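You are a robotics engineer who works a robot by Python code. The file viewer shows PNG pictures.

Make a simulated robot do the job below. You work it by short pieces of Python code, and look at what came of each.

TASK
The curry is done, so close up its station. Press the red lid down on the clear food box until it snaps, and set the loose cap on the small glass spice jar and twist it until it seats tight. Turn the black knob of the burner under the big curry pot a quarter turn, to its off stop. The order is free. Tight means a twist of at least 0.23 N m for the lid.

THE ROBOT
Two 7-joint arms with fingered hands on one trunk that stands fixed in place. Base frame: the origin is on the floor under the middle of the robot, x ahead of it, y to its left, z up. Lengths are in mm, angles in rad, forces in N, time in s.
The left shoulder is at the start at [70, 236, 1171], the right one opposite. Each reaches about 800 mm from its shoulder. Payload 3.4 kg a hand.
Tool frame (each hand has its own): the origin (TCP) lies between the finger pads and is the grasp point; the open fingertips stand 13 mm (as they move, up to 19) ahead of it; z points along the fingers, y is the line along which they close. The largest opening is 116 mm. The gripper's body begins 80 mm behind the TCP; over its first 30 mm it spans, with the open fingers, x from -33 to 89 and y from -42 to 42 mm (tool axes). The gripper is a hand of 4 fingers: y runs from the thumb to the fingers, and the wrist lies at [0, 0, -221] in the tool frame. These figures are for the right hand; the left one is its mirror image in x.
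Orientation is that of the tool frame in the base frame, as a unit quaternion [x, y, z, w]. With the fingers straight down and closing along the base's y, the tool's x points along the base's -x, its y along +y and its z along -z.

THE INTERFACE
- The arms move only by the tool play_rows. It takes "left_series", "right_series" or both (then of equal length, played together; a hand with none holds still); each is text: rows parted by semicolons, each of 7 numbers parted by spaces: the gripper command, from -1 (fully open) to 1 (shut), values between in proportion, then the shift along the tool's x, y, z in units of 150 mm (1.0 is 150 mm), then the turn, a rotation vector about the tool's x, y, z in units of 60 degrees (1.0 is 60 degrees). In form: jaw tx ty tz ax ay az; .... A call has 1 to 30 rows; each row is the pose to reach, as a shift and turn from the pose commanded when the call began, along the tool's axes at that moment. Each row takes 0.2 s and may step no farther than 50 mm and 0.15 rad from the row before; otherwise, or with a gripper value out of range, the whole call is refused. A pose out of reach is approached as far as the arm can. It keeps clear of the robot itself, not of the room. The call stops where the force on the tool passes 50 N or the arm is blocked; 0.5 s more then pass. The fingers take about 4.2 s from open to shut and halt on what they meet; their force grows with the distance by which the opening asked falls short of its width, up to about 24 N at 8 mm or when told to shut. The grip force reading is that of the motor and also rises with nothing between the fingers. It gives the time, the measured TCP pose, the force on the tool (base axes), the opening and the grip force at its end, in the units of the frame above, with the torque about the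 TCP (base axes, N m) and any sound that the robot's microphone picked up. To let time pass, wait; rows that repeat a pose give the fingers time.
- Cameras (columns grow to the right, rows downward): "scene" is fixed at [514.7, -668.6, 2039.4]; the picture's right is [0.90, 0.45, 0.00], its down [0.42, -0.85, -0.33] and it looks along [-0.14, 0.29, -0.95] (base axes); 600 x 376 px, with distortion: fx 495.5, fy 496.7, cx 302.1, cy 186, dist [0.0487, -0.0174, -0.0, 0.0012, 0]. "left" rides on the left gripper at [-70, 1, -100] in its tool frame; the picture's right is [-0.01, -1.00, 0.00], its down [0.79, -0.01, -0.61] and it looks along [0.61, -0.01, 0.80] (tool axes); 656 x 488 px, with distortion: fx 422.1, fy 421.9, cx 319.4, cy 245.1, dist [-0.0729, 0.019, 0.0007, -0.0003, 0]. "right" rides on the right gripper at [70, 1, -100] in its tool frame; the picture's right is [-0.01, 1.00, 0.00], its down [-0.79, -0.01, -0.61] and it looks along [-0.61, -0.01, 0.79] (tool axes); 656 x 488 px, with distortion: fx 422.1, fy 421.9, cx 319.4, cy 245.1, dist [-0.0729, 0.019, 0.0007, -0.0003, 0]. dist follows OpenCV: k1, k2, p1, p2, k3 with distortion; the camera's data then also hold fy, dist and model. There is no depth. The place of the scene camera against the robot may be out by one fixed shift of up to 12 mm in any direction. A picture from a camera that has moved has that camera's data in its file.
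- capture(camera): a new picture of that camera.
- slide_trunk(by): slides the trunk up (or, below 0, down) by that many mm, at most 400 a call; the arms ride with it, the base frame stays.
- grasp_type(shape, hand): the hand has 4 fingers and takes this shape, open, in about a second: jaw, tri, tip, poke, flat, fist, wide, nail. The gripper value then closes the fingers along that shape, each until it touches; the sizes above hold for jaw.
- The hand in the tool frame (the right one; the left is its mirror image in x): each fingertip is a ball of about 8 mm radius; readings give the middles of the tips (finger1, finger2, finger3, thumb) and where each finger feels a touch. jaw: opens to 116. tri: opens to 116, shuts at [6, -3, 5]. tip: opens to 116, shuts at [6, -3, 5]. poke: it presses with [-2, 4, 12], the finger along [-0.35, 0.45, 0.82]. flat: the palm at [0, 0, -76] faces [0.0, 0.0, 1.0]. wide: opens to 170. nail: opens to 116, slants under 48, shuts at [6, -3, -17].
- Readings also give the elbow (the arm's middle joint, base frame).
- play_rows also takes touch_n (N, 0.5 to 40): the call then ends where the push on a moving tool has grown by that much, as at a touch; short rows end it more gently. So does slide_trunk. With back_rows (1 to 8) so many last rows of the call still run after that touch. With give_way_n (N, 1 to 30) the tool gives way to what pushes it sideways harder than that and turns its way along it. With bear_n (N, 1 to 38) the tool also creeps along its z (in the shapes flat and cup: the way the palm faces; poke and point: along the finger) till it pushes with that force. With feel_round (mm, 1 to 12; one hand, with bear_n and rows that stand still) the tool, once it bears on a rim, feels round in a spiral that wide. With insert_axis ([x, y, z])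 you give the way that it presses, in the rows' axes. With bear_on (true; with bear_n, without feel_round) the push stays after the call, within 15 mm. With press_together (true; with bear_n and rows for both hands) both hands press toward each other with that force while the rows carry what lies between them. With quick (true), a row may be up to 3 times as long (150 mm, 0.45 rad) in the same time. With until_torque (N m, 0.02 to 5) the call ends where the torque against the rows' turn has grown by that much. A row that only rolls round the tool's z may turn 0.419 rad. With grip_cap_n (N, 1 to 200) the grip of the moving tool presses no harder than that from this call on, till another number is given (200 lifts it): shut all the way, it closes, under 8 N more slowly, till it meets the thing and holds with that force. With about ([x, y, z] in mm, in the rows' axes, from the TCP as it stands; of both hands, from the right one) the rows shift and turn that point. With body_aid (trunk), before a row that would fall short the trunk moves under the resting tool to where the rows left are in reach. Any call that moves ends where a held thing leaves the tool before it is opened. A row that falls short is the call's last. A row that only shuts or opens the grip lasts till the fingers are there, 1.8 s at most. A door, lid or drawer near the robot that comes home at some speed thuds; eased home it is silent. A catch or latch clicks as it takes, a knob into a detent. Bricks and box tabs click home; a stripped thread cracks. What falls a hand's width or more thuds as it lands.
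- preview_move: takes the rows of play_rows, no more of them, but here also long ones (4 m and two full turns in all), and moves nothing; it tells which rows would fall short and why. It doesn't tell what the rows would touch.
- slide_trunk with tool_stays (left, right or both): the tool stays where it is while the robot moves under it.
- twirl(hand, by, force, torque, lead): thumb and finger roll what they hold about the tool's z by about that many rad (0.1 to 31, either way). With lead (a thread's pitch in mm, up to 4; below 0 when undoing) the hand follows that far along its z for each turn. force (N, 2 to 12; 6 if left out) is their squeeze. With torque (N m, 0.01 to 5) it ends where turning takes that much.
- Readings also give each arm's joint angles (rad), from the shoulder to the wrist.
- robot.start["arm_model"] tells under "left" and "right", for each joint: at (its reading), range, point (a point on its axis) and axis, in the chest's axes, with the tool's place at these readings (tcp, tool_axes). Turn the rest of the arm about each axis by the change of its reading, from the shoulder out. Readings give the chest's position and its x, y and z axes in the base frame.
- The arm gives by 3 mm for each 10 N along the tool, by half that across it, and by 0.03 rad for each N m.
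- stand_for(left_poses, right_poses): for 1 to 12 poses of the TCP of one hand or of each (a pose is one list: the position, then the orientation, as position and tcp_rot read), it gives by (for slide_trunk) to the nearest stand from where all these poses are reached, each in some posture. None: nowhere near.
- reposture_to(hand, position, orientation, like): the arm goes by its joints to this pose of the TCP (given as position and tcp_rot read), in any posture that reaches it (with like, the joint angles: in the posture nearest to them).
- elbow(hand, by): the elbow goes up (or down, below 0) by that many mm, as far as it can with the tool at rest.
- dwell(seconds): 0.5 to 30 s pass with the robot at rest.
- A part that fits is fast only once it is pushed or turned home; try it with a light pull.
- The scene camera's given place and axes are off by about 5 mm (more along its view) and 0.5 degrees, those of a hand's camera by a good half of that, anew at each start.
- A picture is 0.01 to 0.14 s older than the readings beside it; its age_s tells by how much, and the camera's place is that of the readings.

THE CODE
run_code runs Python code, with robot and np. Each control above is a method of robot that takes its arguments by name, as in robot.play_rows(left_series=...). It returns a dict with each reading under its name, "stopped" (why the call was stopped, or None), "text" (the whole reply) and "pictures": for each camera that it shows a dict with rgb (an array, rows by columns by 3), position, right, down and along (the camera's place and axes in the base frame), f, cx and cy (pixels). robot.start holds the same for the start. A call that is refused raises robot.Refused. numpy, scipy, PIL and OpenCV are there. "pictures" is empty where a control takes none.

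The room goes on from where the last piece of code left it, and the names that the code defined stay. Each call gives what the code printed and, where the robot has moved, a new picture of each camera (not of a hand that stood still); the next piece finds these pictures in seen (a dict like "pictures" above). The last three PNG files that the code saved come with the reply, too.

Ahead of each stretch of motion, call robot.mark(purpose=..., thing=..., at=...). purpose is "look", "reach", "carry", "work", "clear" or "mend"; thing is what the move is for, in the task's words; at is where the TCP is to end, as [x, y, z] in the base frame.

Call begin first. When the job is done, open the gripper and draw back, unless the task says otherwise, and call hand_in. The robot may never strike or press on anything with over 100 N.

Request:
begin()

```text
The code runs in /workdir/runs/start0.
time_s: 0.0
left_position: [470.5, -57.0, 1215.7]
left_tcp_rot: [-0.001, 1.0, 0.001, 0.0]
left_wrist_force: [0.9, 0.4, 0.4]
left_ft_torque: [0.01, 0.02, -0.02]
left_opening: 115.9
left_finger_force: 0.3
left_shape: jaw
left_fingertips: [[-19.2, 66.0, 4.5], [19.5, 65.6, 4.8], [18.8, -65.7, 5.1], [-18.6, -65.4, 5.0]]
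left_joint angles: [2.138, -0.169, -1.517, 0.712, -1.15, 1.951, -0.59]
left_elbow: [291.8, 162.2, 1312.8]
right_position: [385.7, -420.4, 1128.6]
right_tcp_rot: [0.0, 1.0, 0.002, 0.0]
right_wrist_force: [0.5, -0.5, -0.1]
right_ft_torque: [0.01, -0.02, 0.0]
right_opening: 115.9
right_finger_force: 0.0
right_shape: jaw
right_fingertips: [[18.6, 64.9, 5.0], [-18.7, 66.3, 5.0], [-19.3, -65.8, 5.2], [18.8, -65.7, 5.2]]
right_joint angles: [0.075, 2.014, 0.194, 1.803, -1.073, 1.712, 1.866]
right_elbow: [88.6, -479.9, 1292.4]
trunk travel left (down, up): [-677.0, 263.0]
chest position: [1.7, -2.1, 1170.5]
chest axes: [[1.0, 0.0004, -0.0023], [-0.0004, 1.0, 0.0019], [0.0023, -0.0019, 1.0]]
at 0 s; pictures: scene, right, left
```

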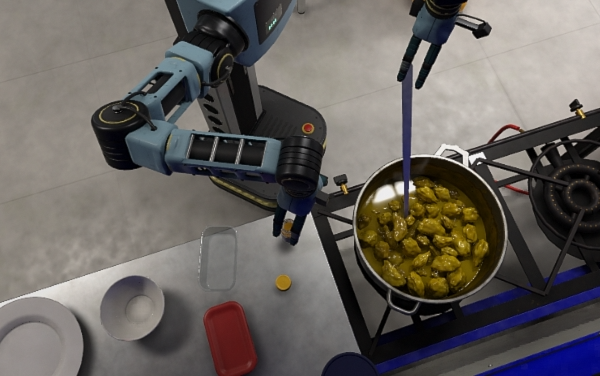

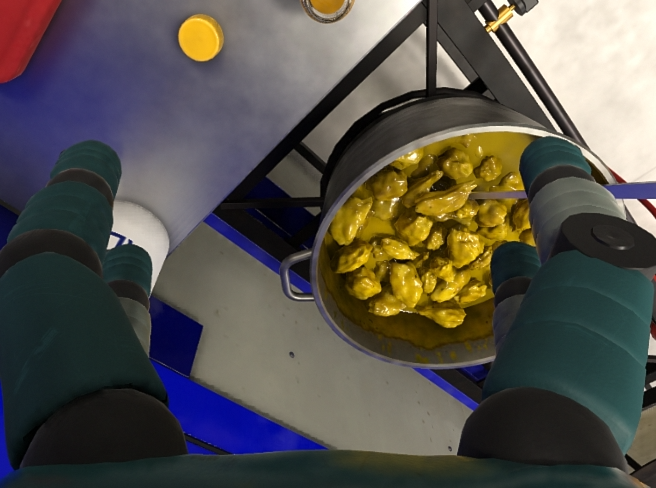

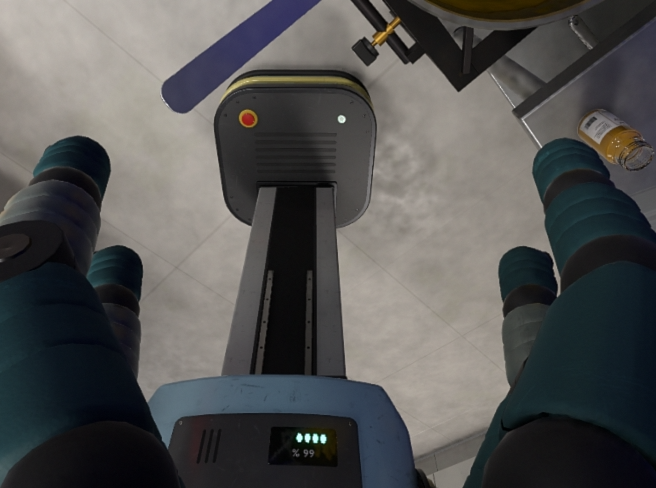

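```python
import cv2, json
from PIL import Image
from scipy.spatial.transform import Rotation as Rot
S=robot.start
print(S.keys())
for k,p in S['pictures'].items():
    print(k,{a:b for a,b in p.items() if a!='rgb'})
print(json.dumps(S['arm_model']))
def up(p,name,box=None,s=3):
    im=Image.fromarray(np.asarray(p['rgb']).astype(np.uint8))
    if box: im=im.crop(box)
    im=im.resize((int(im.width*s),int(im.height*s)),Image.LANCZOS); im.save(name)
P0=S['pictures']
up(P0['scene'],'a.png',s=3); up(P0['right'],'b.png',s=2); up(P0['left'],'c.png',s=2)
```

```text
dict_keys(['stopped', 'text', 'time_s', 'left_position', 'left_tcp_rot', 'left_wrist_force', 'left_ft_torque', 'left_opening', 'left_finger_force', 'left_shape', 'left_fingertips', 'left_joint angles', 'left_elbow', 'right_position', 'right_tcp_rot', 'right_wrist_force', 'right_ft_torque', 'right_opening', 'right_finger_force', 'right_shape', 'right_fingertips', 'right_joint angles', 'right_elbow', 'trunk travel left (down, up)', 'chest position', 'chest axes', 'pictures', 'arm_model'])
scene {'position': array([ 514.7, -668.6, 2039.4]), 'right': array([0.8953, 0.4456, 0.    ]), 'down': array([ 0.4214, -0.8466, -0.3251]), 'along': array([-0.1448,  0.291 , -0.9457]), 'f': 495.5, 'cx': 302.1, 'cy': 186.0, 'fy': 496.7, 'dist': array([ 0.0487, -0.0174, -0.    ,  0.0012,  0.    ]), 'model': 'radial', 'age_s': 0.069}
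right {'position': array([ 316.1, -419.1, 1227.1]), 'right': array([0.0097, 1.    , 0.0018]), 'down': array([ 0.7953, -0.0089,  0.6062]), 'along': array([ 0.6062, -0.0045, -0.7953]), 'f': 422.1, 'cx': 319.4, 'cy': 245.1, 'fy': 421.9, 'dist': array([-0.0729,  0.019 ,  0.0007, -0.0003,  0.    ]), 'model': 'radial', 'age_s': 0.033}
left {'position': array([ 541. ,  -55.7, 1315.4]), 'right': array([ 1.090e-02, -9.999e-01, -3.000e-04]), 'down': array([-0.7948, -0.0088,  0.6068]), 'along': array([-0.6067, -0.0064, -0.7949]), 'f': 422.1, 'cx': 319.4, 'cy': 245.1, 'fy': 421.9, 'dist': array([-0.0729,  0.019 ,  0.0007, -0.0003,  0.    ]), 'model': 'radial', 'age_s': 0.035}
{"left": {"at": [2.1382, -0.17, -1.51599, 0.71157, -1.14965, 1.95075, -0.5901], "range": [[-1.15192, 2.96706], [-0.40143, 2.56563], [-2.56563, 2.56563], [0.03491, 2.51327], [-2.86234, 2.86234], [-2.00713, 2.00713], [-3.00197, 3.00197]], "point": [[67.3, 171.4, -0.1], [67.3, 238.3, -0.2], [135.4, 224.5, 43.5], [289.3, 164.1, 144.1], [358.7, 107.5, 191.4], [465.3, -51.4, 268.7], [465.5, -51.6, 213.7]], "axis": [[0.0, -1.0, 0.0019], [-0.5394, 0.0016, 0.842], [-0.8299, 0.1681, -0.532], [0.5308, -0.0555, -0.8457], [-0.5164, 0.7701, -0.3747], [0.8303, 0.5573, 0.0011], [-0.0032, 0.0028, 1.0]], "slides": [false, false, false, false, false, false, false], "tcp": [466.0, -52.0, 47.3], "tool_axes": [[-1.0, -0.0011, -0.0032], [-0.0011, 1.0, -0.0028], [0.0032, -0.0028, -1.0]]}, "right": {"at": [0.07435, 2.01463, 0.19373, 1.80293, -1.07338, 1.71147, 1.86558], "range": [[-1.15192, 2.96706], [-0.40143, 2.56563], [-2.56563, 2.56563], [0.03491, 2.51327], [-2.86234, 2.86234], [-2.00713, 2.00713], [-3.00197, 3.00197]], "point": [[67.3, -167.0, 0.6], [67.3, -233.9, 0.7], [64.6, -307.9, 36.0], [85.9, -478.3, 125.4], [183.3, -474.9,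 152.9], [378.7, -415.4, 182.4], [378.9, -415.5, 127.4]], "axis": [[0.0, -1.0, 0.0019], [-0.9971, -0.0001, -0.0766], [-0.0329, -0.9023, 0.4299], [-0.2599, 0.4231, 0.868], [0.9468, 0.2884, 0.1429], [-0.2909, 0.9567, -0.0038], [0.0037, -0.0028, -1.0]], "slides": [false, false, false, false, false, false, false], "tcp": [379.5, -416.0, -39.0], "tool_axes": [[-1.0, -0.0004, -0.0037], [-0.0004, 1.0, -0.0028], [0.0037, -0.0028, -1.0]]}}
at 0 s; pictures: a.png, b.png, c.png
```

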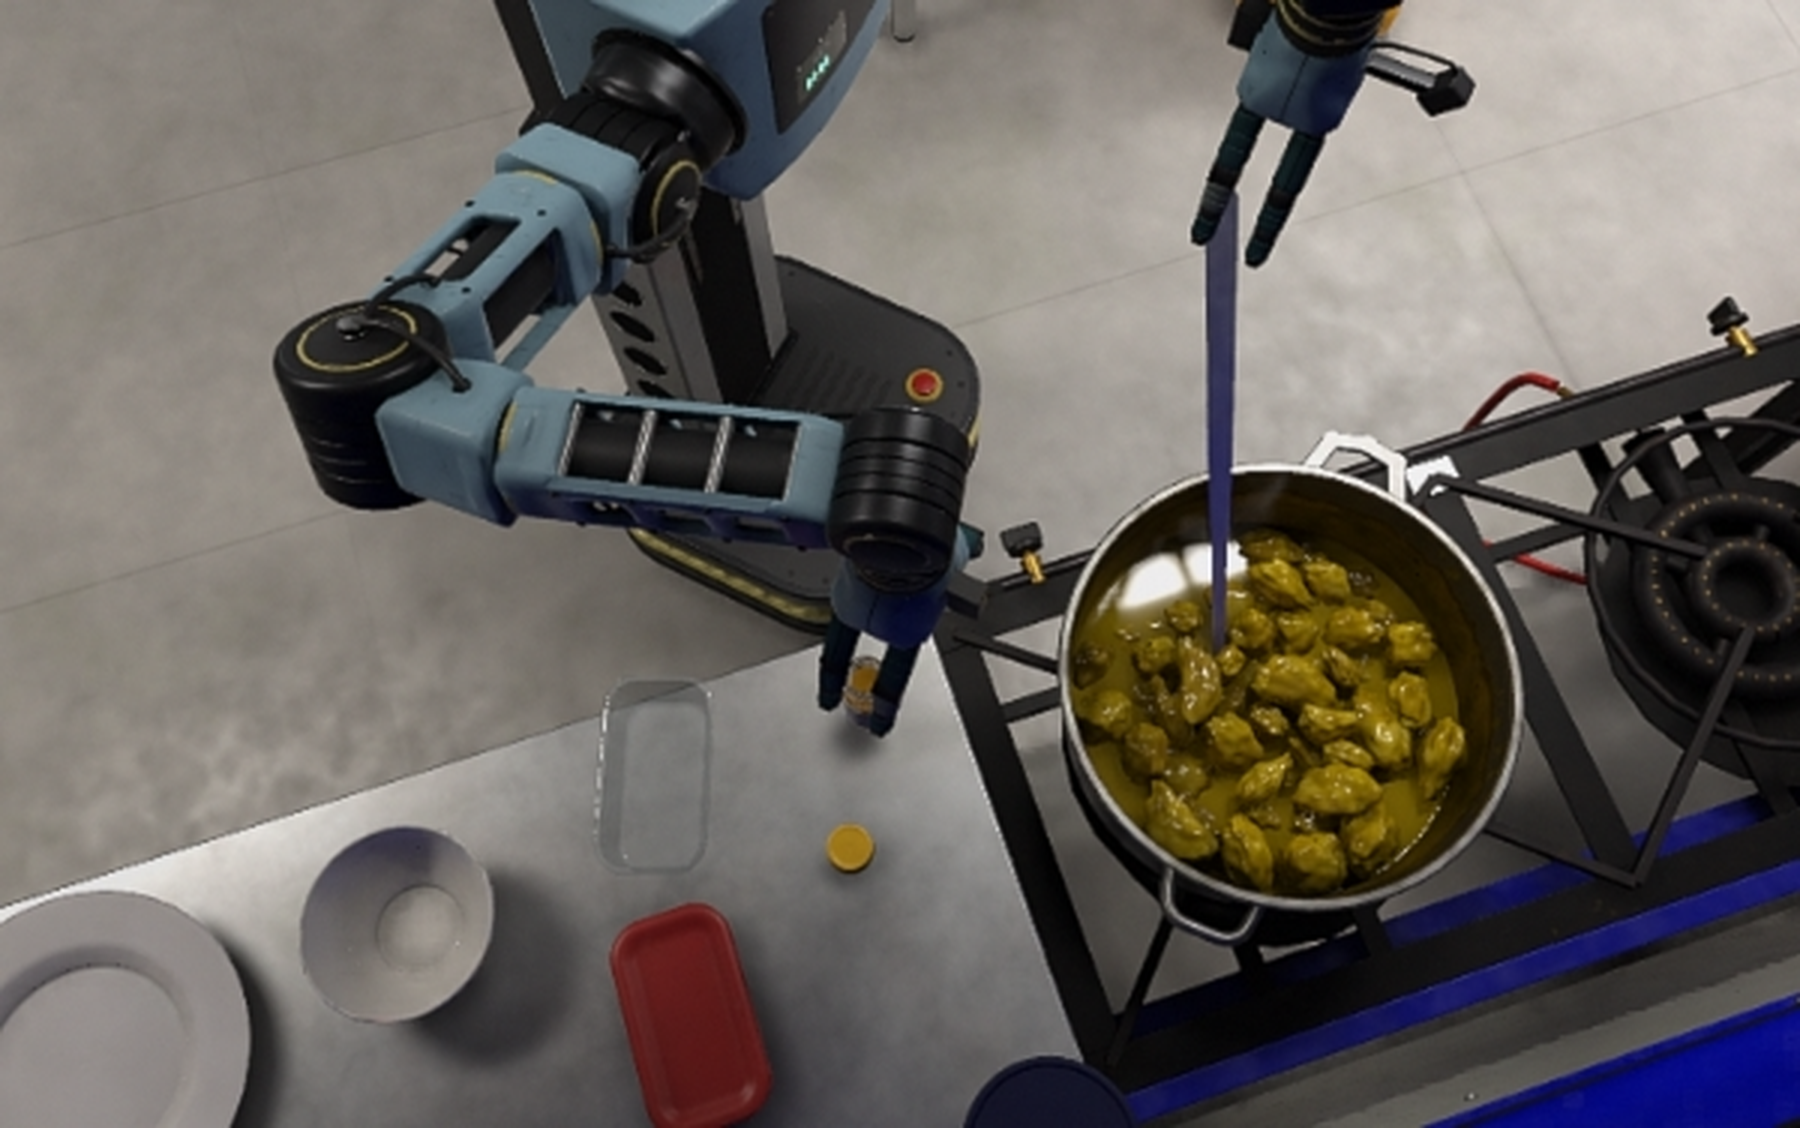

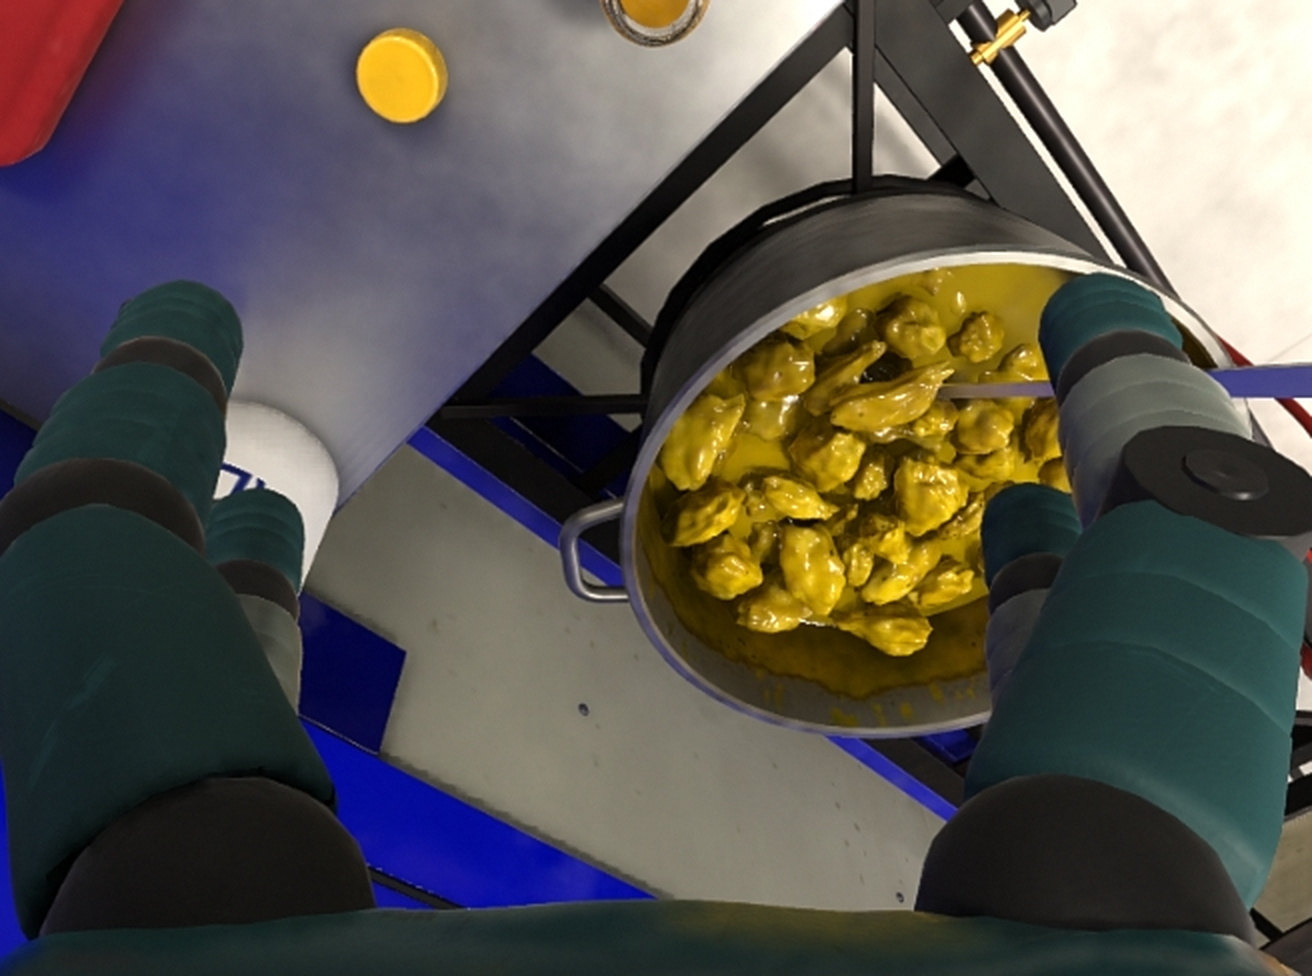

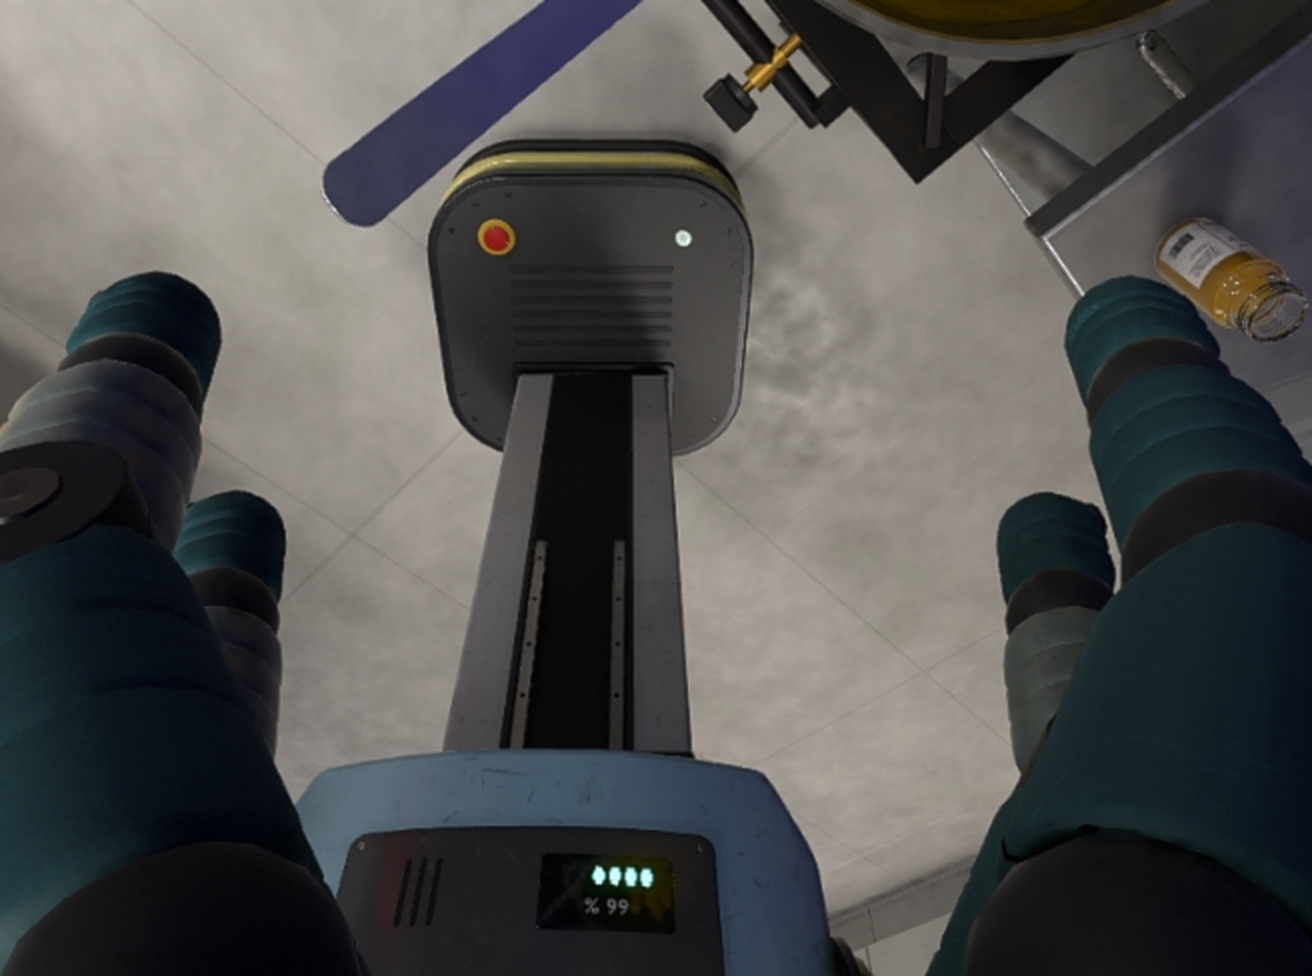

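```python
def K(p): return np.array([[p['f'],0,p['cx']],[0,p.get('fy',p['f']),p['cy']],[0,0,1]])
def ray(p,uv):
    n=cv2.undistortPoints(np.array([[uv]],float),K(p),np.array(p['dist'],float))[0,0]
    d=n[0]*np.array(p['right'])+n[1]*np.array(p['down'])+np.array(p['along'])
    return np.array(p['position'],float),d/np.linalg.norm(d)
def onz(p,uv,z):
    o,d=ray(p,uv); return o+d*(z-o[2])/d[2]
def proj(p,X):
    X=np.atleast_2d(np.array(X,float))-np.array(p['position'])
    M=np.array([p['right'],p['down'],p['along']])
    c=X@M.T
    uv,_=cv2.projectPoints(c,np.zeros(3),np.zeros(3),K(p),np.array(p['dist'],float))
    return uv[:,0,:]
def tri(*obs):
    A=np.zeros((3,3));b=np.zeros(3);rs=[ray(p,uv) for p,uv in obs]
    for o,d in rs:
        M=np.eye(3)-np.outer(d,d);A+=M;b+=M@o
    X=np.linalg.solve(A,b)
    return X.round(1),[round(float(np.linalg.norm(np.cross(X-o,d))),1) for o,d in rs]
from PIL import ImageDraw
def zoom(p,box,s=8,grid=10,gain=1.0,pts=None):
    a=np.asarray(p['rgb']).astype(float)
    if gain!=1: a=255*(a/255)**(1/gain)
    im=Image.fromarray(a.clip(0,255).astype(np.uint8)).crop(box)
    im=im.resize((int(im.width*s),int(im.height*s)),Image.BICUBIC)
    d=ImageDraw.Draw(im)
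    if grid:
        for x in range(-(-box[0]//grid)*grid,box[2],grid):
            X=(x-box[0]+.5)*s; d.line([X,0,X,7],fill=(0,255,0)); d.text((X-8,8),str(x),fill=(0,255,0))
        for y in range(-(-box[1]//grid)*grid,box[3],grid):
            Y=(y-box[1]+.5)*s; d.line([0,Y,7,Y],fill=(0,255,0)); d.text((9,Y-5),str(y),fill=(0,255,0))
        for x in range(-(-box[0]//grid)*grid,box[2],grid):
            for y in range(-(-box[1]//grid)*grid,box[3],grid):
                X=(x-box[0]+.5)*s;Y=(y-box[1]+.5)*s; d.ellipse([X-1,Y-1,X+1,Y+1],fill=(0,255,0))
    if pts is not None:
        for u,v in pts:
            X=(u-box[0]+.5)*s;Y=(v-box[1]+.5)*s; d.ellipse([X-1.5,Y-1.5,X+1.5,Y+1.5],fill=(0,255,255))
    return im
def side(ims,name):
    W=sum(i.width for i in ims);H=max(i.height for i in ims)
    o=Image.new('RGB',(W,H));x=0
    for i in ims:o.paste(i,(x,0));x+=i.width
    o.save(name)
side([zoom(P0['scene'],(320,165,370,215),10,gain=1.5),zoom(P0['right'],(480,0,545,50),10,gain=1.5),zoom(P0['left'],(345,10,420,80),10,gain=1.5)],'a.png')
side([zoom(P0['scene'],(260,205,320,300),8),zoom(P0['right'],(170,0,365,70),4),zoom(P0['left'],(570,100,656,180),7,gain=1.5)],'b.png')
zoom(P0['scene'],(185,215,275,376),8).save('c.png')
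```

```text
at 0 s; pictures: a.png, b.png, c.png
```

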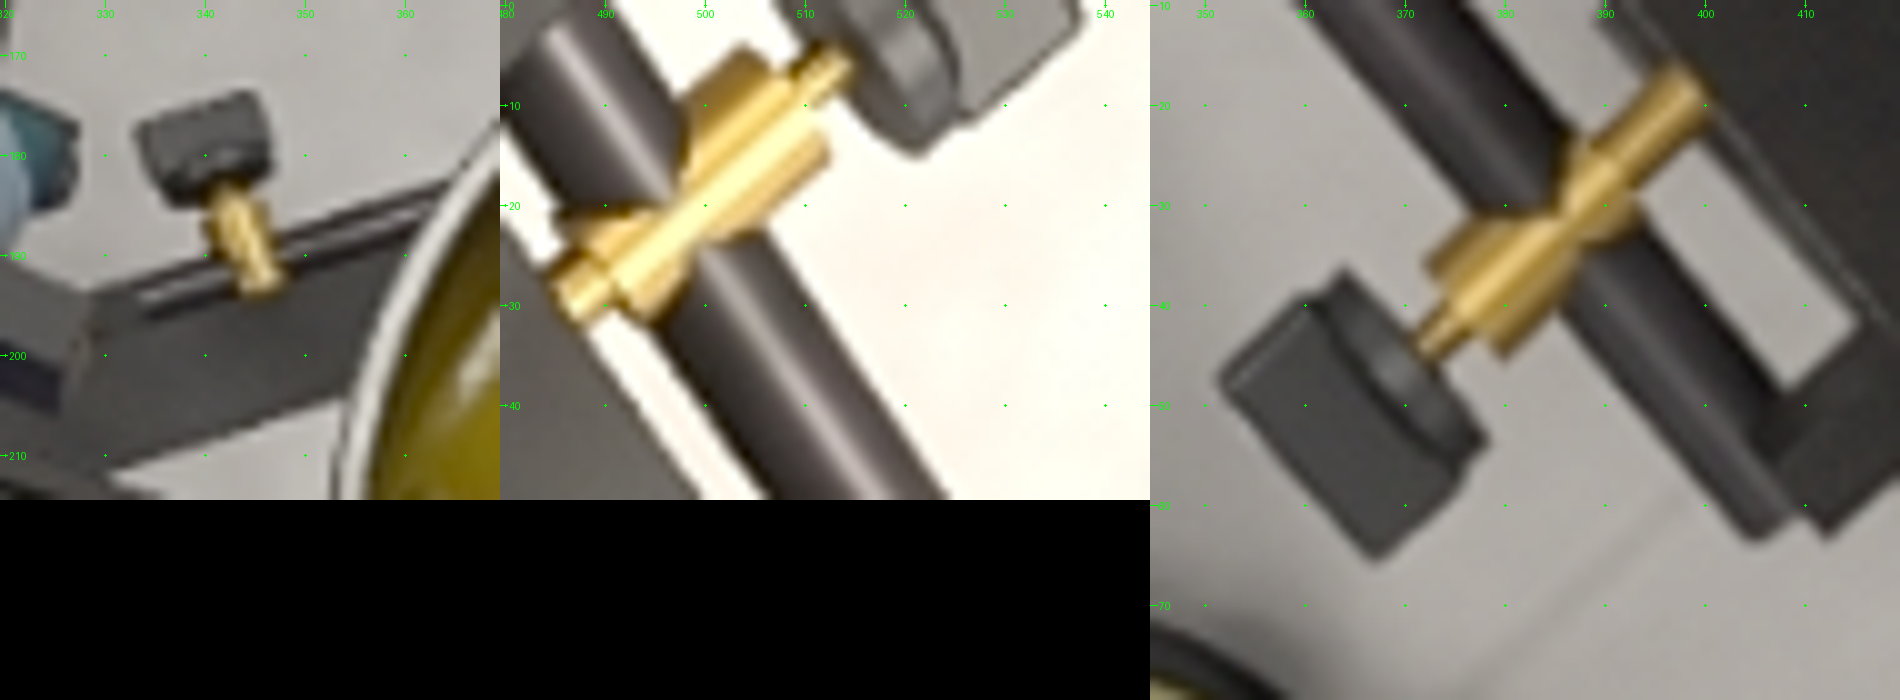

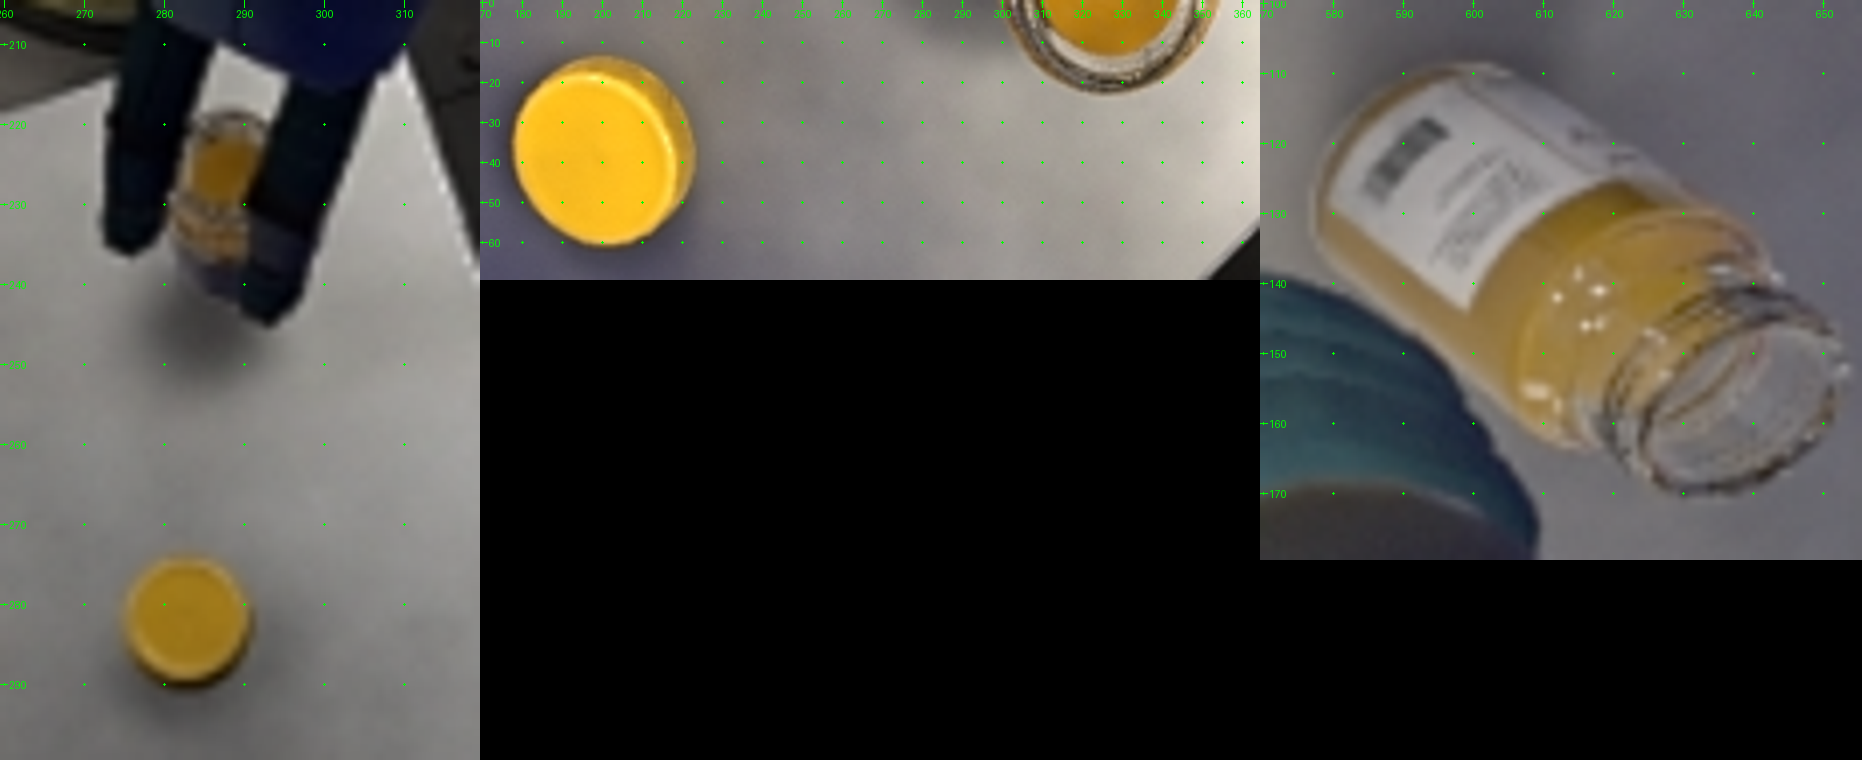

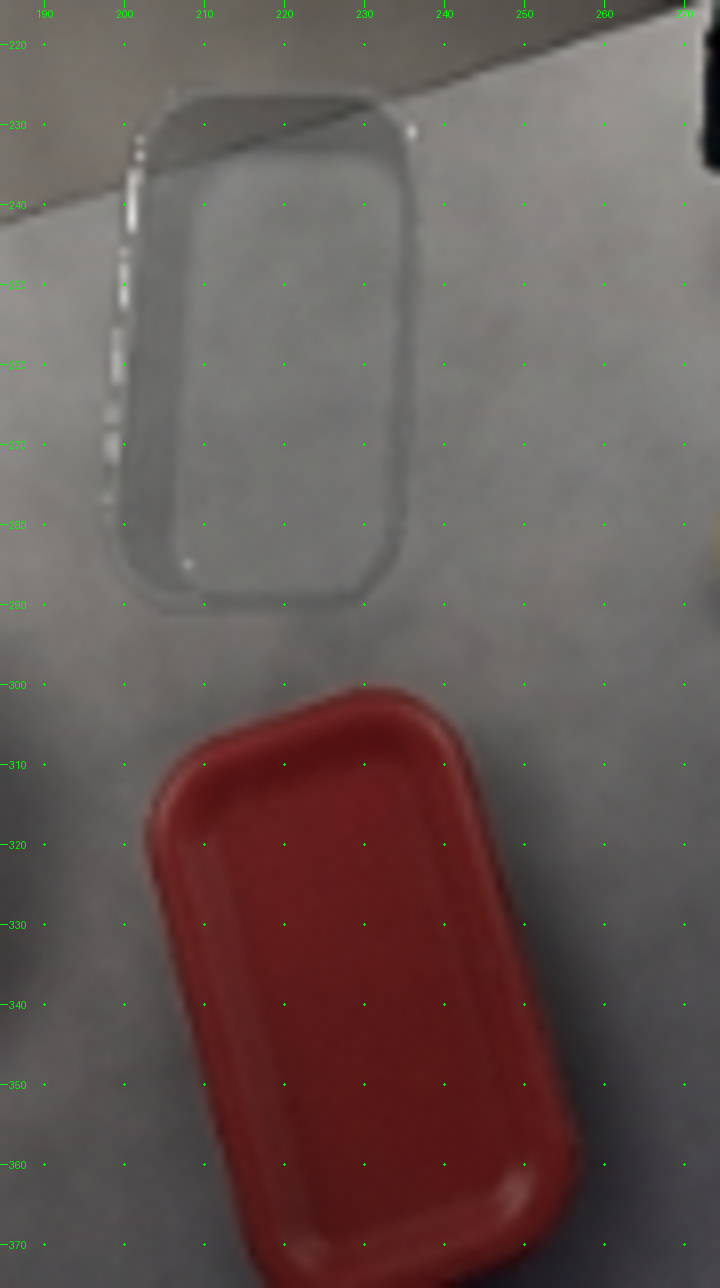

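```python
sc,rc,lc=P0['scene'],P0['right'],P0['left']
print('cap top',tri((sc,(282.7,281.7)),(rc,(198,39))))
print('jar mouth',tri((sc,(288.3,225)),(lc,(638.3,157.3))))
print('stem at knob',tri((sc,(341.7,183)),(rc,(513.5,5)),(lc,(372,45.3))))
print('stem R-L',tri((rc,(513.5,5)),(lc,(372,45.3))))
print('cross',tri((rc,(498.5,21.5)),(lc,(386,32.5))))
print('table corner',tri((sc,(310.5,211.5)),(lc,(519.5,119))))
print('ladle end',tri((sc,(407,64)),(lc,(167,103))))
print('knob wing tip',tri((sc,(345.3,173.3)),(lc,(351.2,47.3)),(rc,(538,1))), tri((sc,(333,177.3)),(lc,(367,65.5))))
print('stove corner', tri((sc,(312,205)),(lc,(459,91))))
for z in (780,800,820,840):
    print(z,'box',onz(sc,(217.5,258.5),z+50).round(),'lid',onz(sc,(230,339),z+15).round(), 'jarbase',onz(lc,(594,124),z).round())
```

```text
cap top (array([ 394.4, -532.6,  805.1]), [0.8, 0.8])
jar mouth (array([ 350.4, -417.2,  892.9]), [3.1, 3.1])
stem at knob (array([ 393.8, -147. ,  567.8]), [4.9, 3.0, 5.9])
stem R-L (array([ 392.7, -145.7,  573.2]), [3.7, 3.7])
cross (array([ 413.7, -165.5,  580.6]), [3.1, 3.1])
table corner (array([ 358.6, -328.2,  775.2]), [14.9, 14.9])
ladle end (array([436.7,  57.8, 986.1]), [8.1, 8.1])
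knob wing tip (array([ 389.3, -112.4,  566.3]), [5.0, 5.4, 2.0]) (array([ 358.1, -141. ,  557.7]), [5.0, 5.0])
stove corner (array([ 347.6, -278.6,  650.6]), [6.8, 6.8])
780 box [ 227. -557.  830.] lid [ 342. -708.  795.] jarbase [ 342. -428.  780.]
800 box [ 232. -559.  850.] lid [ 344. -707.  815.] jarbase [ 349. -414.  800.]
820 box [ 237. -561.  870.] lid [ 347. -707.  835.] jarbase [ 357. -400.  820.]
840 box [ 242. -562.  890.] lid [ 350. -706.  855.] jarbase [ 364. -386.  840.]
at 0 s; pictures: none, as the robot has not moved
```

```python
def avg(cam,n=6):
    ps=[]
    for i in range(n):
        r=robot.capture(camera=cam); ps.append(r['pictures'][cam])
    p=dict(ps[-1]); p['rgb']=np.mean([np.asarray(q['rgb'],float) for q in ps],0); return p
sc=avg('scene');rc=avg('right');lc=avg('left')
side([zoom(sc,(185,285,285,376),8,gain=1.6),zoom(rc,(0,0,110,120),7,gain=1.4)],'a.png')
zoom(sc,(0,190,400,376),4,grid=20,gain=1.3).save('b.png')
print(robot.capture(camera='scene')['text'])
```

```text
taken
at 0 s; pictures: a.png, b.png
```

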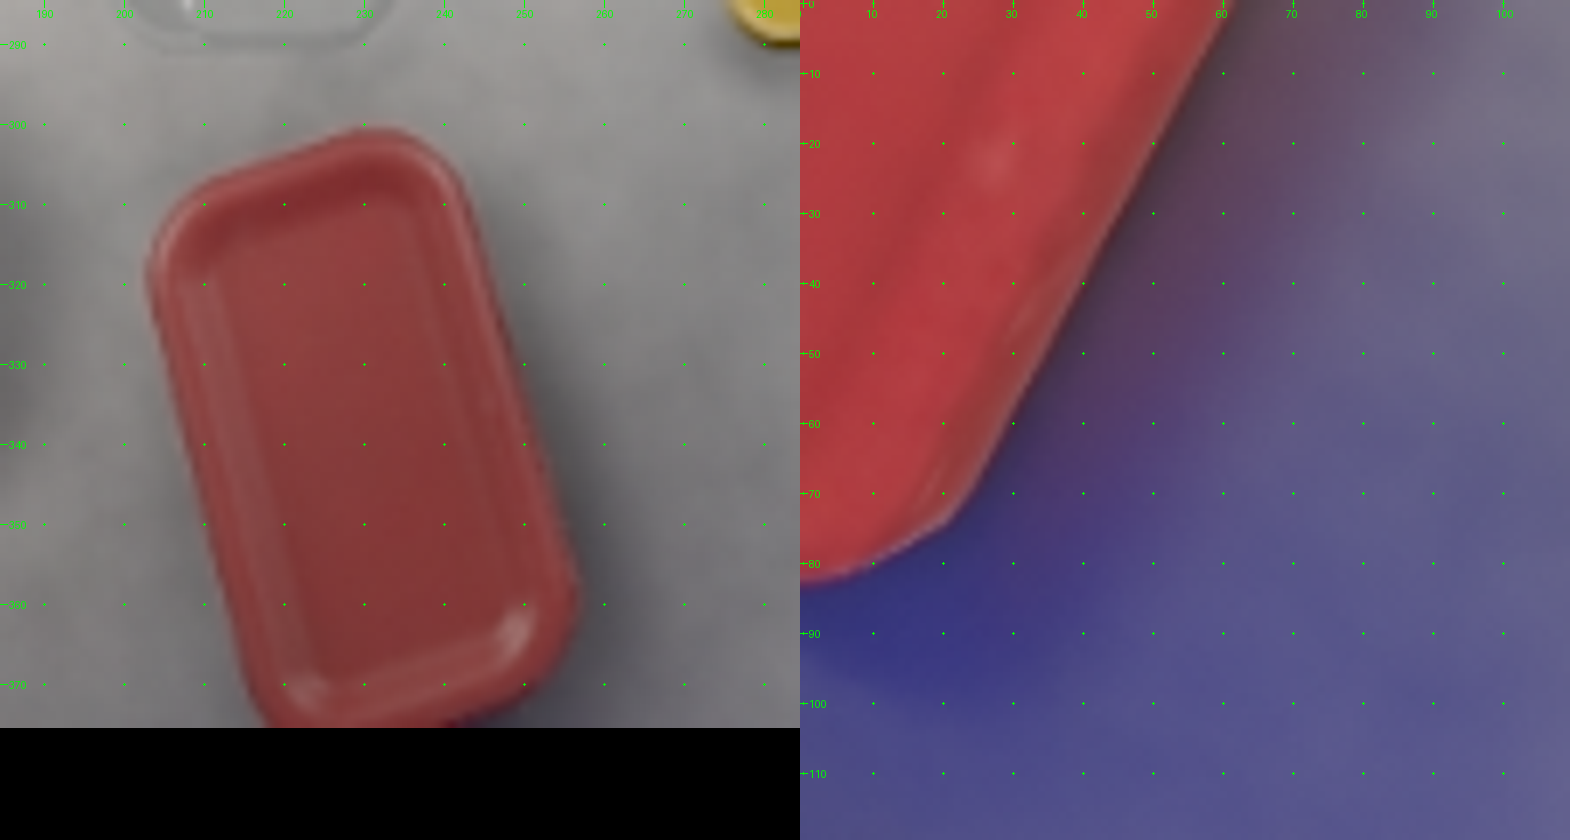

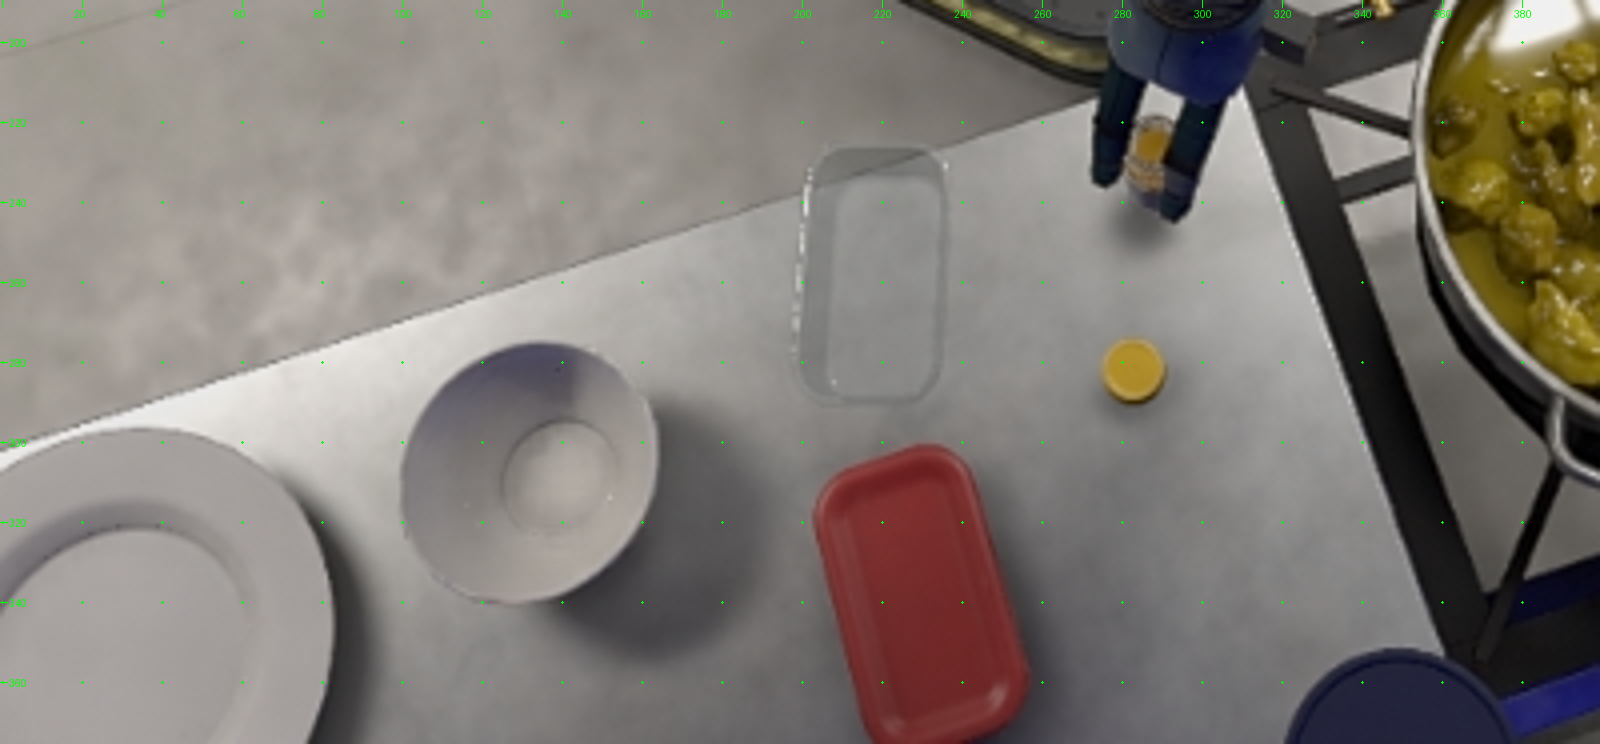

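```python
def redmask(p):
    a=np.asarray(p['rgb'],float); return (a[...,0]-np.maximum(a[...,1],a[...,2]))/(a.sum(2)/3+10)
def contour(m,th,seed=None,s=4):
    M=cv2.resize(m.astype(np.float32),None,fx=s,fy=s,interpolation=cv2.INTER_CUBIC)>th
    cs,_=cv2.findContours(M.astype(np.uint8),cv2.RETR_EXTERNAL,cv2.CHAIN_APPROX_NONE)
    if seed is None: c=max(cs,key=cv2.contourArea)
    else: c=[c for c in cs if cv2.pointPolygonTest(c,(seed[0]*s,seed[1]*s),False)>0][0]
    c=(c[:,0,:]+.5)/s-.5
    H,W=m.shape
    return c[(c[:,0]>.5)&(c[:,1]>.5)&(c[:,0]<W-1.5)&(c[:,1]<H-1.5)]
def onzs(p,uvs,z): return np.array([onz(p,uv,z) for uv in uvs])
from scipy.optimize import least_squares
def sd_rr(P,cx,cy,a,L,W,r):
    d=P[:,:2]-[cx,cy]; u=d@[np.cos(a),np.sin(a)]; v=d@[-np.sin(a),np.cos(a)]
    q=np.stack([abs(u)-(L/2-r),abs(v)-(W/2-r)],1)
    return np.linalg.norm(np.maximum(q,0),axis=1)+np.minimum(q.max(1),0)-r
c1=contour(redmask(sc),0.5,(230,340))[::6]; c2=contour(redmask(rc),0.5,(10,10))[::6]
for z in (790,800,810,820,830,850):
    Q=onzs(sc,c1,z)
    f=least_squares(lambda x:sd_rr(Q,*x),[343,-707,-0.9,180,100,20])
    e=sd_rr(onzs(rc,c2,z),*f.x)
    print(z,f.x.round(2),np.std(f.fun).round(2),e[::6].round(1))
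boxpts=[(210,226),(220,226),(230,226),(236.5,240),(236.3,260),(235.5,278),(226,291),(215,291),(207,291),(197.5,278),(198.5,260),(200.5,240),(203,229.5),(235,229),(232.5,287.5),(200,287.5)]
for z in (830,850):
    Q=onzs(sc,boxpts,z); f=least_squares(lambda x:sd_rr(Q,*x),[230,-557,-1.1,160,90,20]); print('box',z,f.x.round(2),np.std(f.fun))
print('table edge',onzs(sc,[(0,301),(100,270),(200,238),(270,215),(311,212),(361,352)],790).round())
print('pot',onzs(sc,[(354,228),(508,228),(430,154),(430,303)],900).round())
print('handle',tri((sc,(403,312)),(rc,(284,279))))
print('ladle bottom',tri((sc,(406,214)),(rc,(472,196))))
print('other knob',onz(sc,(578.5,109),570),onz(sc,(341.7,183),570))
print('pipe',onzs(lc,[(367,10),(407,62)],575),onzs(rc,[(485,5),(580,147)],575))
```

```text
790 [ 340.09 -708.59   -0.78  172.91  100.05   32.88] 0.33 [12.2  6.9  2.1 -1.2 -1.8 -1.2 -1.2 -0.8 -0.8 -0.8 -0.6]
800 [ 341.48 -708.27   -0.78  171.53   99.25   32.61] 0.33 [6.7 3.1 0.8 0.2 0.6 1.1 1.2 1.6 1.6 1.6 1.8]
810 [ 342.88 -707.95   -0.78  170.14   98.45   32.35] 0.32 [2.2 0.7 1.1 2.6 3.  3.5 3.6 4.  4.  4.  4.1]
820 [ 344.28 -707.63   -0.78  168.76   97.65   32.09] 0.32 [-1.  -0.1  3.   5.   5.4  5.9  6.   6.3  6.3  6.3  6.5]
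830 [ 345.68 -707.31   -0.78  167.37   96.85   31.83] 0.32 [-2.5  0.9  5.4  7.4  7.8  8.3  8.3  8.7  8.7  8.7  8.9]
850 [ 348.47 -706.67   -0.78  164.61   95.25   31.3 ] 0.31 [ 0.7  6.  10.3 12.2 12.6 13.  13.1 13.4 13.5 13.5 13.6]
box 830 [ 226.56 -555.01   -1.1   160.16   91.16   24.53] 0.510303746783876
box 850 [ 231.33 -556.89   -1.1   157.51   89.65   24.13] 0.5018647894988216
table edge [[-204. -876.  790.]
 [ -31. -708.  790.]
 [ 151. -527.  790.]
 [ 284. -393.  790.]
 [ 376. -338.  790.]
 [ 634. -595.  790.]]
pot [[ 496. -357.  900.]
 [ 818. -196.  900.]
 [ 586. -102.  900.]
 [ 719. -438.  900.]]
handle (array([ 684.9, -468.6,  815.5]), [0.4, 0.4])
ladle bottom (array([ 603.4, -217.1,  745. ]), [0.4, 0.4])
other knob [977.80083561 421.75399463 570.        ] [ 396.62470703 -152.14054442  570.        ]
pipe [[ 442.56661239 -131.56283327  575.        ]
 [ 364.560891   -204.55688292  575.        ]] [[ 396.27519892 -188.77504519  575.        ]
 [ 608.51042449   21.219055    575.        ]]
at 0 s; pictures: none, as the robot has not moved
```

```python
last=S
def pose(h,r=None):
    r=r or last
    return np.array(r[h+'_position'],float),Rot.from_quat(r[h+'_tcp_rot'])
def Rdown(yaw): return Rot.from_euler('z',yaw,degrees=True)*Rot.from_quat([0,1,0,0])
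def Rhor(az,roll=0,pitch=0):
    # left hand: z along azimuth, camera on top at roll 0; pitch>0 = fingers down
    return Rot.from_euler('z',az,degrees=True)*Rot.from_euler('y',-90+pitch,degrees=True)*Rot.from_quat([0,1,0,0])*Rot.from_euler('z',roll,degrees=True)
def jaw(op): return float(np.clip(1-2*op/116,-1,1))
def ser(rows): return '; '.join(' '.join('%.5f'%v for v in r) for r in rows)
def rows_from(h,poses,base=None):
    p0,R0=base or pose(h); out=[]; prev=np.zeros(3)
    for g,p,R in poses:
        rv=(R0.inv()*R).as_rotvec(); n=np.linalg.norm(rv)
        if n>1e-6:
            alt=rv*(1-2*np.pi/n)
            if np.linalg.norm(alt-prev)<np.linalg.norm(rv-prev): rv=alt
        prev=rv
        out.append([g,*(R0.inv().apply(np.array(p)-p0)/150),*(rv/(np.pi/3))])
    return ser(out)
def ease(n,a=0.2):
    t=(np.arange(n)+.5)/n; v=np.minimum(1,np.minimum(t,1-t)/a+0.15) if a>0 else np.ones(n); return np.cumsum(v)/v.sum()
def bez(pts,s):
    P=[np.array(p,float) for p in pts]
    while len(P)>1: P=[(1-s)*a+s*b for a,b in zip(P[:-1],P[1:])]
    return P[0]
def slerp(Ra,Rb,s): return Ra*Rot.from_rotvec((Ra.inv()*Rb).as_rotvec()*s)
def do(r):
    global last
    last={**last,**r}; print(r['text']); return r
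def P7(p,R): return [*map(float,p),*map(float,R.as_quat())]
r=robot.stand_for(left_poses=[P7((350,-417,838),Rhor(-67)),P7((382,-135,572),Rhor(-45,-90)),P7((382,-135,572),Rhor(-45,0))],
  right_poses=[P7((394,-533,803),Rdown(240)),P7((350,-417,895),Rdown(240)),P7((342,-708,803),Rdown(-45)),P7((231,-557,860),Rdown(-63))])
print(r['text'])
pl,Rl=pose('left');pr,Rr=pose('right')
RJ=Rhor(-67); zJ=RJ.apply([0,0,1]); print(RJ.as_matrix().round(2))
tl=np.array([350,-417,838+170+20])-110*zJ
ss=ease(30,0.07)
L=[(-1+s*(jaw(90)+1),bez([pl,tl],s),slerp(Rl,RJ,s)) for s in ease(30)]
Rr_=[(-1+s*(jaw(60)+1),bez([pr,(394,-533,1075)],s),Rdown(235*s)) for s in ss]
print(robot.preview_move(left_series=rows_from('left',L),right_series=rows_from('right',Rr_))['text'])
```

```text
by: None
[[-0.    0.92  0.39]
 [ 0.    0.39 -0.92]
 [-1.   -0.   -0.  ]]
left hand would fall short: row 23, 24, 25, 26, 27, 28, 29, 30 (row 23: joint 5 at its end (1 is at the shoulder); short by 7.0 mm and 0.035 rad; another posture of the arm reaches the last pose; with body_aid the robot looks for a place from which the rows are in reach)
left fingertips at the last pose, as now bent (base frame): [[369.0, -293.0, 1048.0], [369.0, -293.0, 1010.0], [247.0, -344.0, 1010.0], [247.0, -344.0, 1048.0]]
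right fingertips at the last pose, as now bent (base frame): [[457.0, -554.0, 1071.0], [435.0, -585.0, 1071.0], [327.0, -510.0, 1071.0], [349.0, -479.0, 1071.0]]
at 0 s; pictures: scene
```

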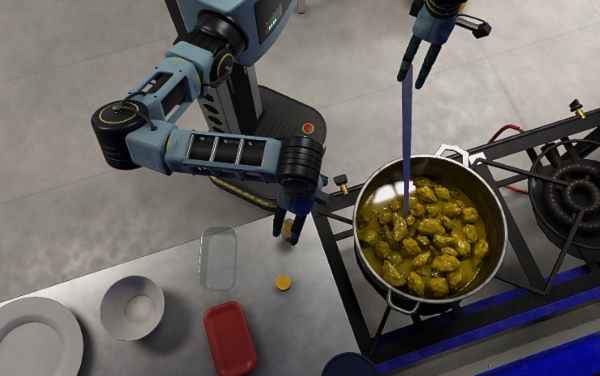

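```python
AM=S['arm_model']
def chest(r=None):
    r=r or last; return np.array(r['chest position'],float),np.array(r['chest axes'],float).T
def fk(h,q,dz=0):
    m=AM[h]; R=np.eye(3);t=np.zeros(3);pts=[];axs=[]
    for a,p,ax,qi in zip(m['at'],m['point'],m['axis'],q):
        p=np.array(p);ax=np.array(ax)/np.linalg.norm(ax)
        pts.append(R@p+t);axs.append(R@ax)
        Ri=Rot.from_rotvec(ax*(qi-a)).as_matrix(); t=t+R@(p-Ri@p);R=R@Ri
    c,C=chest(); c=c+[0,0,dz]
    return C@(R@np.array(m['tcp'])+t)+c, Rot.from_matrix(C@R@np.array(m['tool_axes']).T), np.array(pts)@C.T+c, np.array(axs)@C.T
def ik(h,p,R,q0,dz=0,w=0.3):
    rg=np.array(AM[h]['range']); q0=np.clip(q0,rg[:,0]+1e-3,rg[:,1]-1e-3)
    def f(q):
        a,B,_,_=fk(h,q,dz); return np.r_[a-p,300*(B*R.inv()).as_rotvec(),w*(q-q0)]
    s=least_squares(f,q0,bounds=(rg[:,0],rg[:,1])); return s.x,np.linalg.norm(s.fun[:6])
np.set_printoptions(suppress=True,linewidth=160)
print(fk('left',S['left_joint angles'])[0],fk('right',S['right_joint angles'])[0])
for nm,h,p,R in [('jar-67','left',(350,-417,838),Rhor(-67)),('jar-55','left',(350,-417,838),Rhor(-55)),('jar-80','left',(350,-417,838),Rhor(-80)),('jar-90','left',(350,-417,838),Rhor(-90)),
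   ('knob-90','left',(382,-135,572),Rhor(-45,-90)),('knob0','left',(382,-135,572),Rhor(-45,0)),('knob90','left',(382,-135,572),Rhor(-45,90)),
   ('cap','right',(394,-533,803),Rdown(240)),('jar','right',(350,-417,895),Rdown(240)),('lid','right',(342,-708,803),Rdown(-45)),('box','right',(231,-557,860),Rdown(-63))]:
    print(nm,robot.stand_for(**{h+'_poses':[P7(p,R)]})['text'])
rng=np.random.default_rng(0)
for az in (-67,-80,-90):
  for dz in (-170,):
    print(az,dz)
    rg=np.array(AM['left']['range'])
    for i in range(8):
        q,e=ik('left',np.array((350,-417,838)),Rhor(az),rng.uniform(rg[:,0],rg[:,1]) if i else np.array(S['left_joint angles']),dz)
        if e<3: print('  ',q.round(2),round(e,1),fk('left',q,dz)[2][3].round())
```

```text
[ 468.18309911  -53.42326113 1216.48489989] [ 381.19742873 -417.73778385 1129.99296916]
jar-67 by: None
jar-55 by: None
jar-80 by: -300.0
jar-90 by: -300.0
knob-90 by: -300.0
knob0 by: -300.0
knob90 by: -300.0
cap by: 0.0
jar by: 0.0
lid by: -100.0
box by: 0.0
-67 -170
-80 -170
   [ 0.91 -0.4  -1.49  1.1  -0.56 -0.08  3.  ] 2.1 [260. 103. 854.]
   [ 0.98 -0.4  -1.57  1.1  -0.94 -0.12 -2.78] 1.5 [269. 103. 867.]
   [ 0.91 -0.4  -1.49  1.1  -0.56 -0.08  3.  ] 2.1 [260. 103. 854.]
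-90 -170
at 0 s; pictures: scene
```

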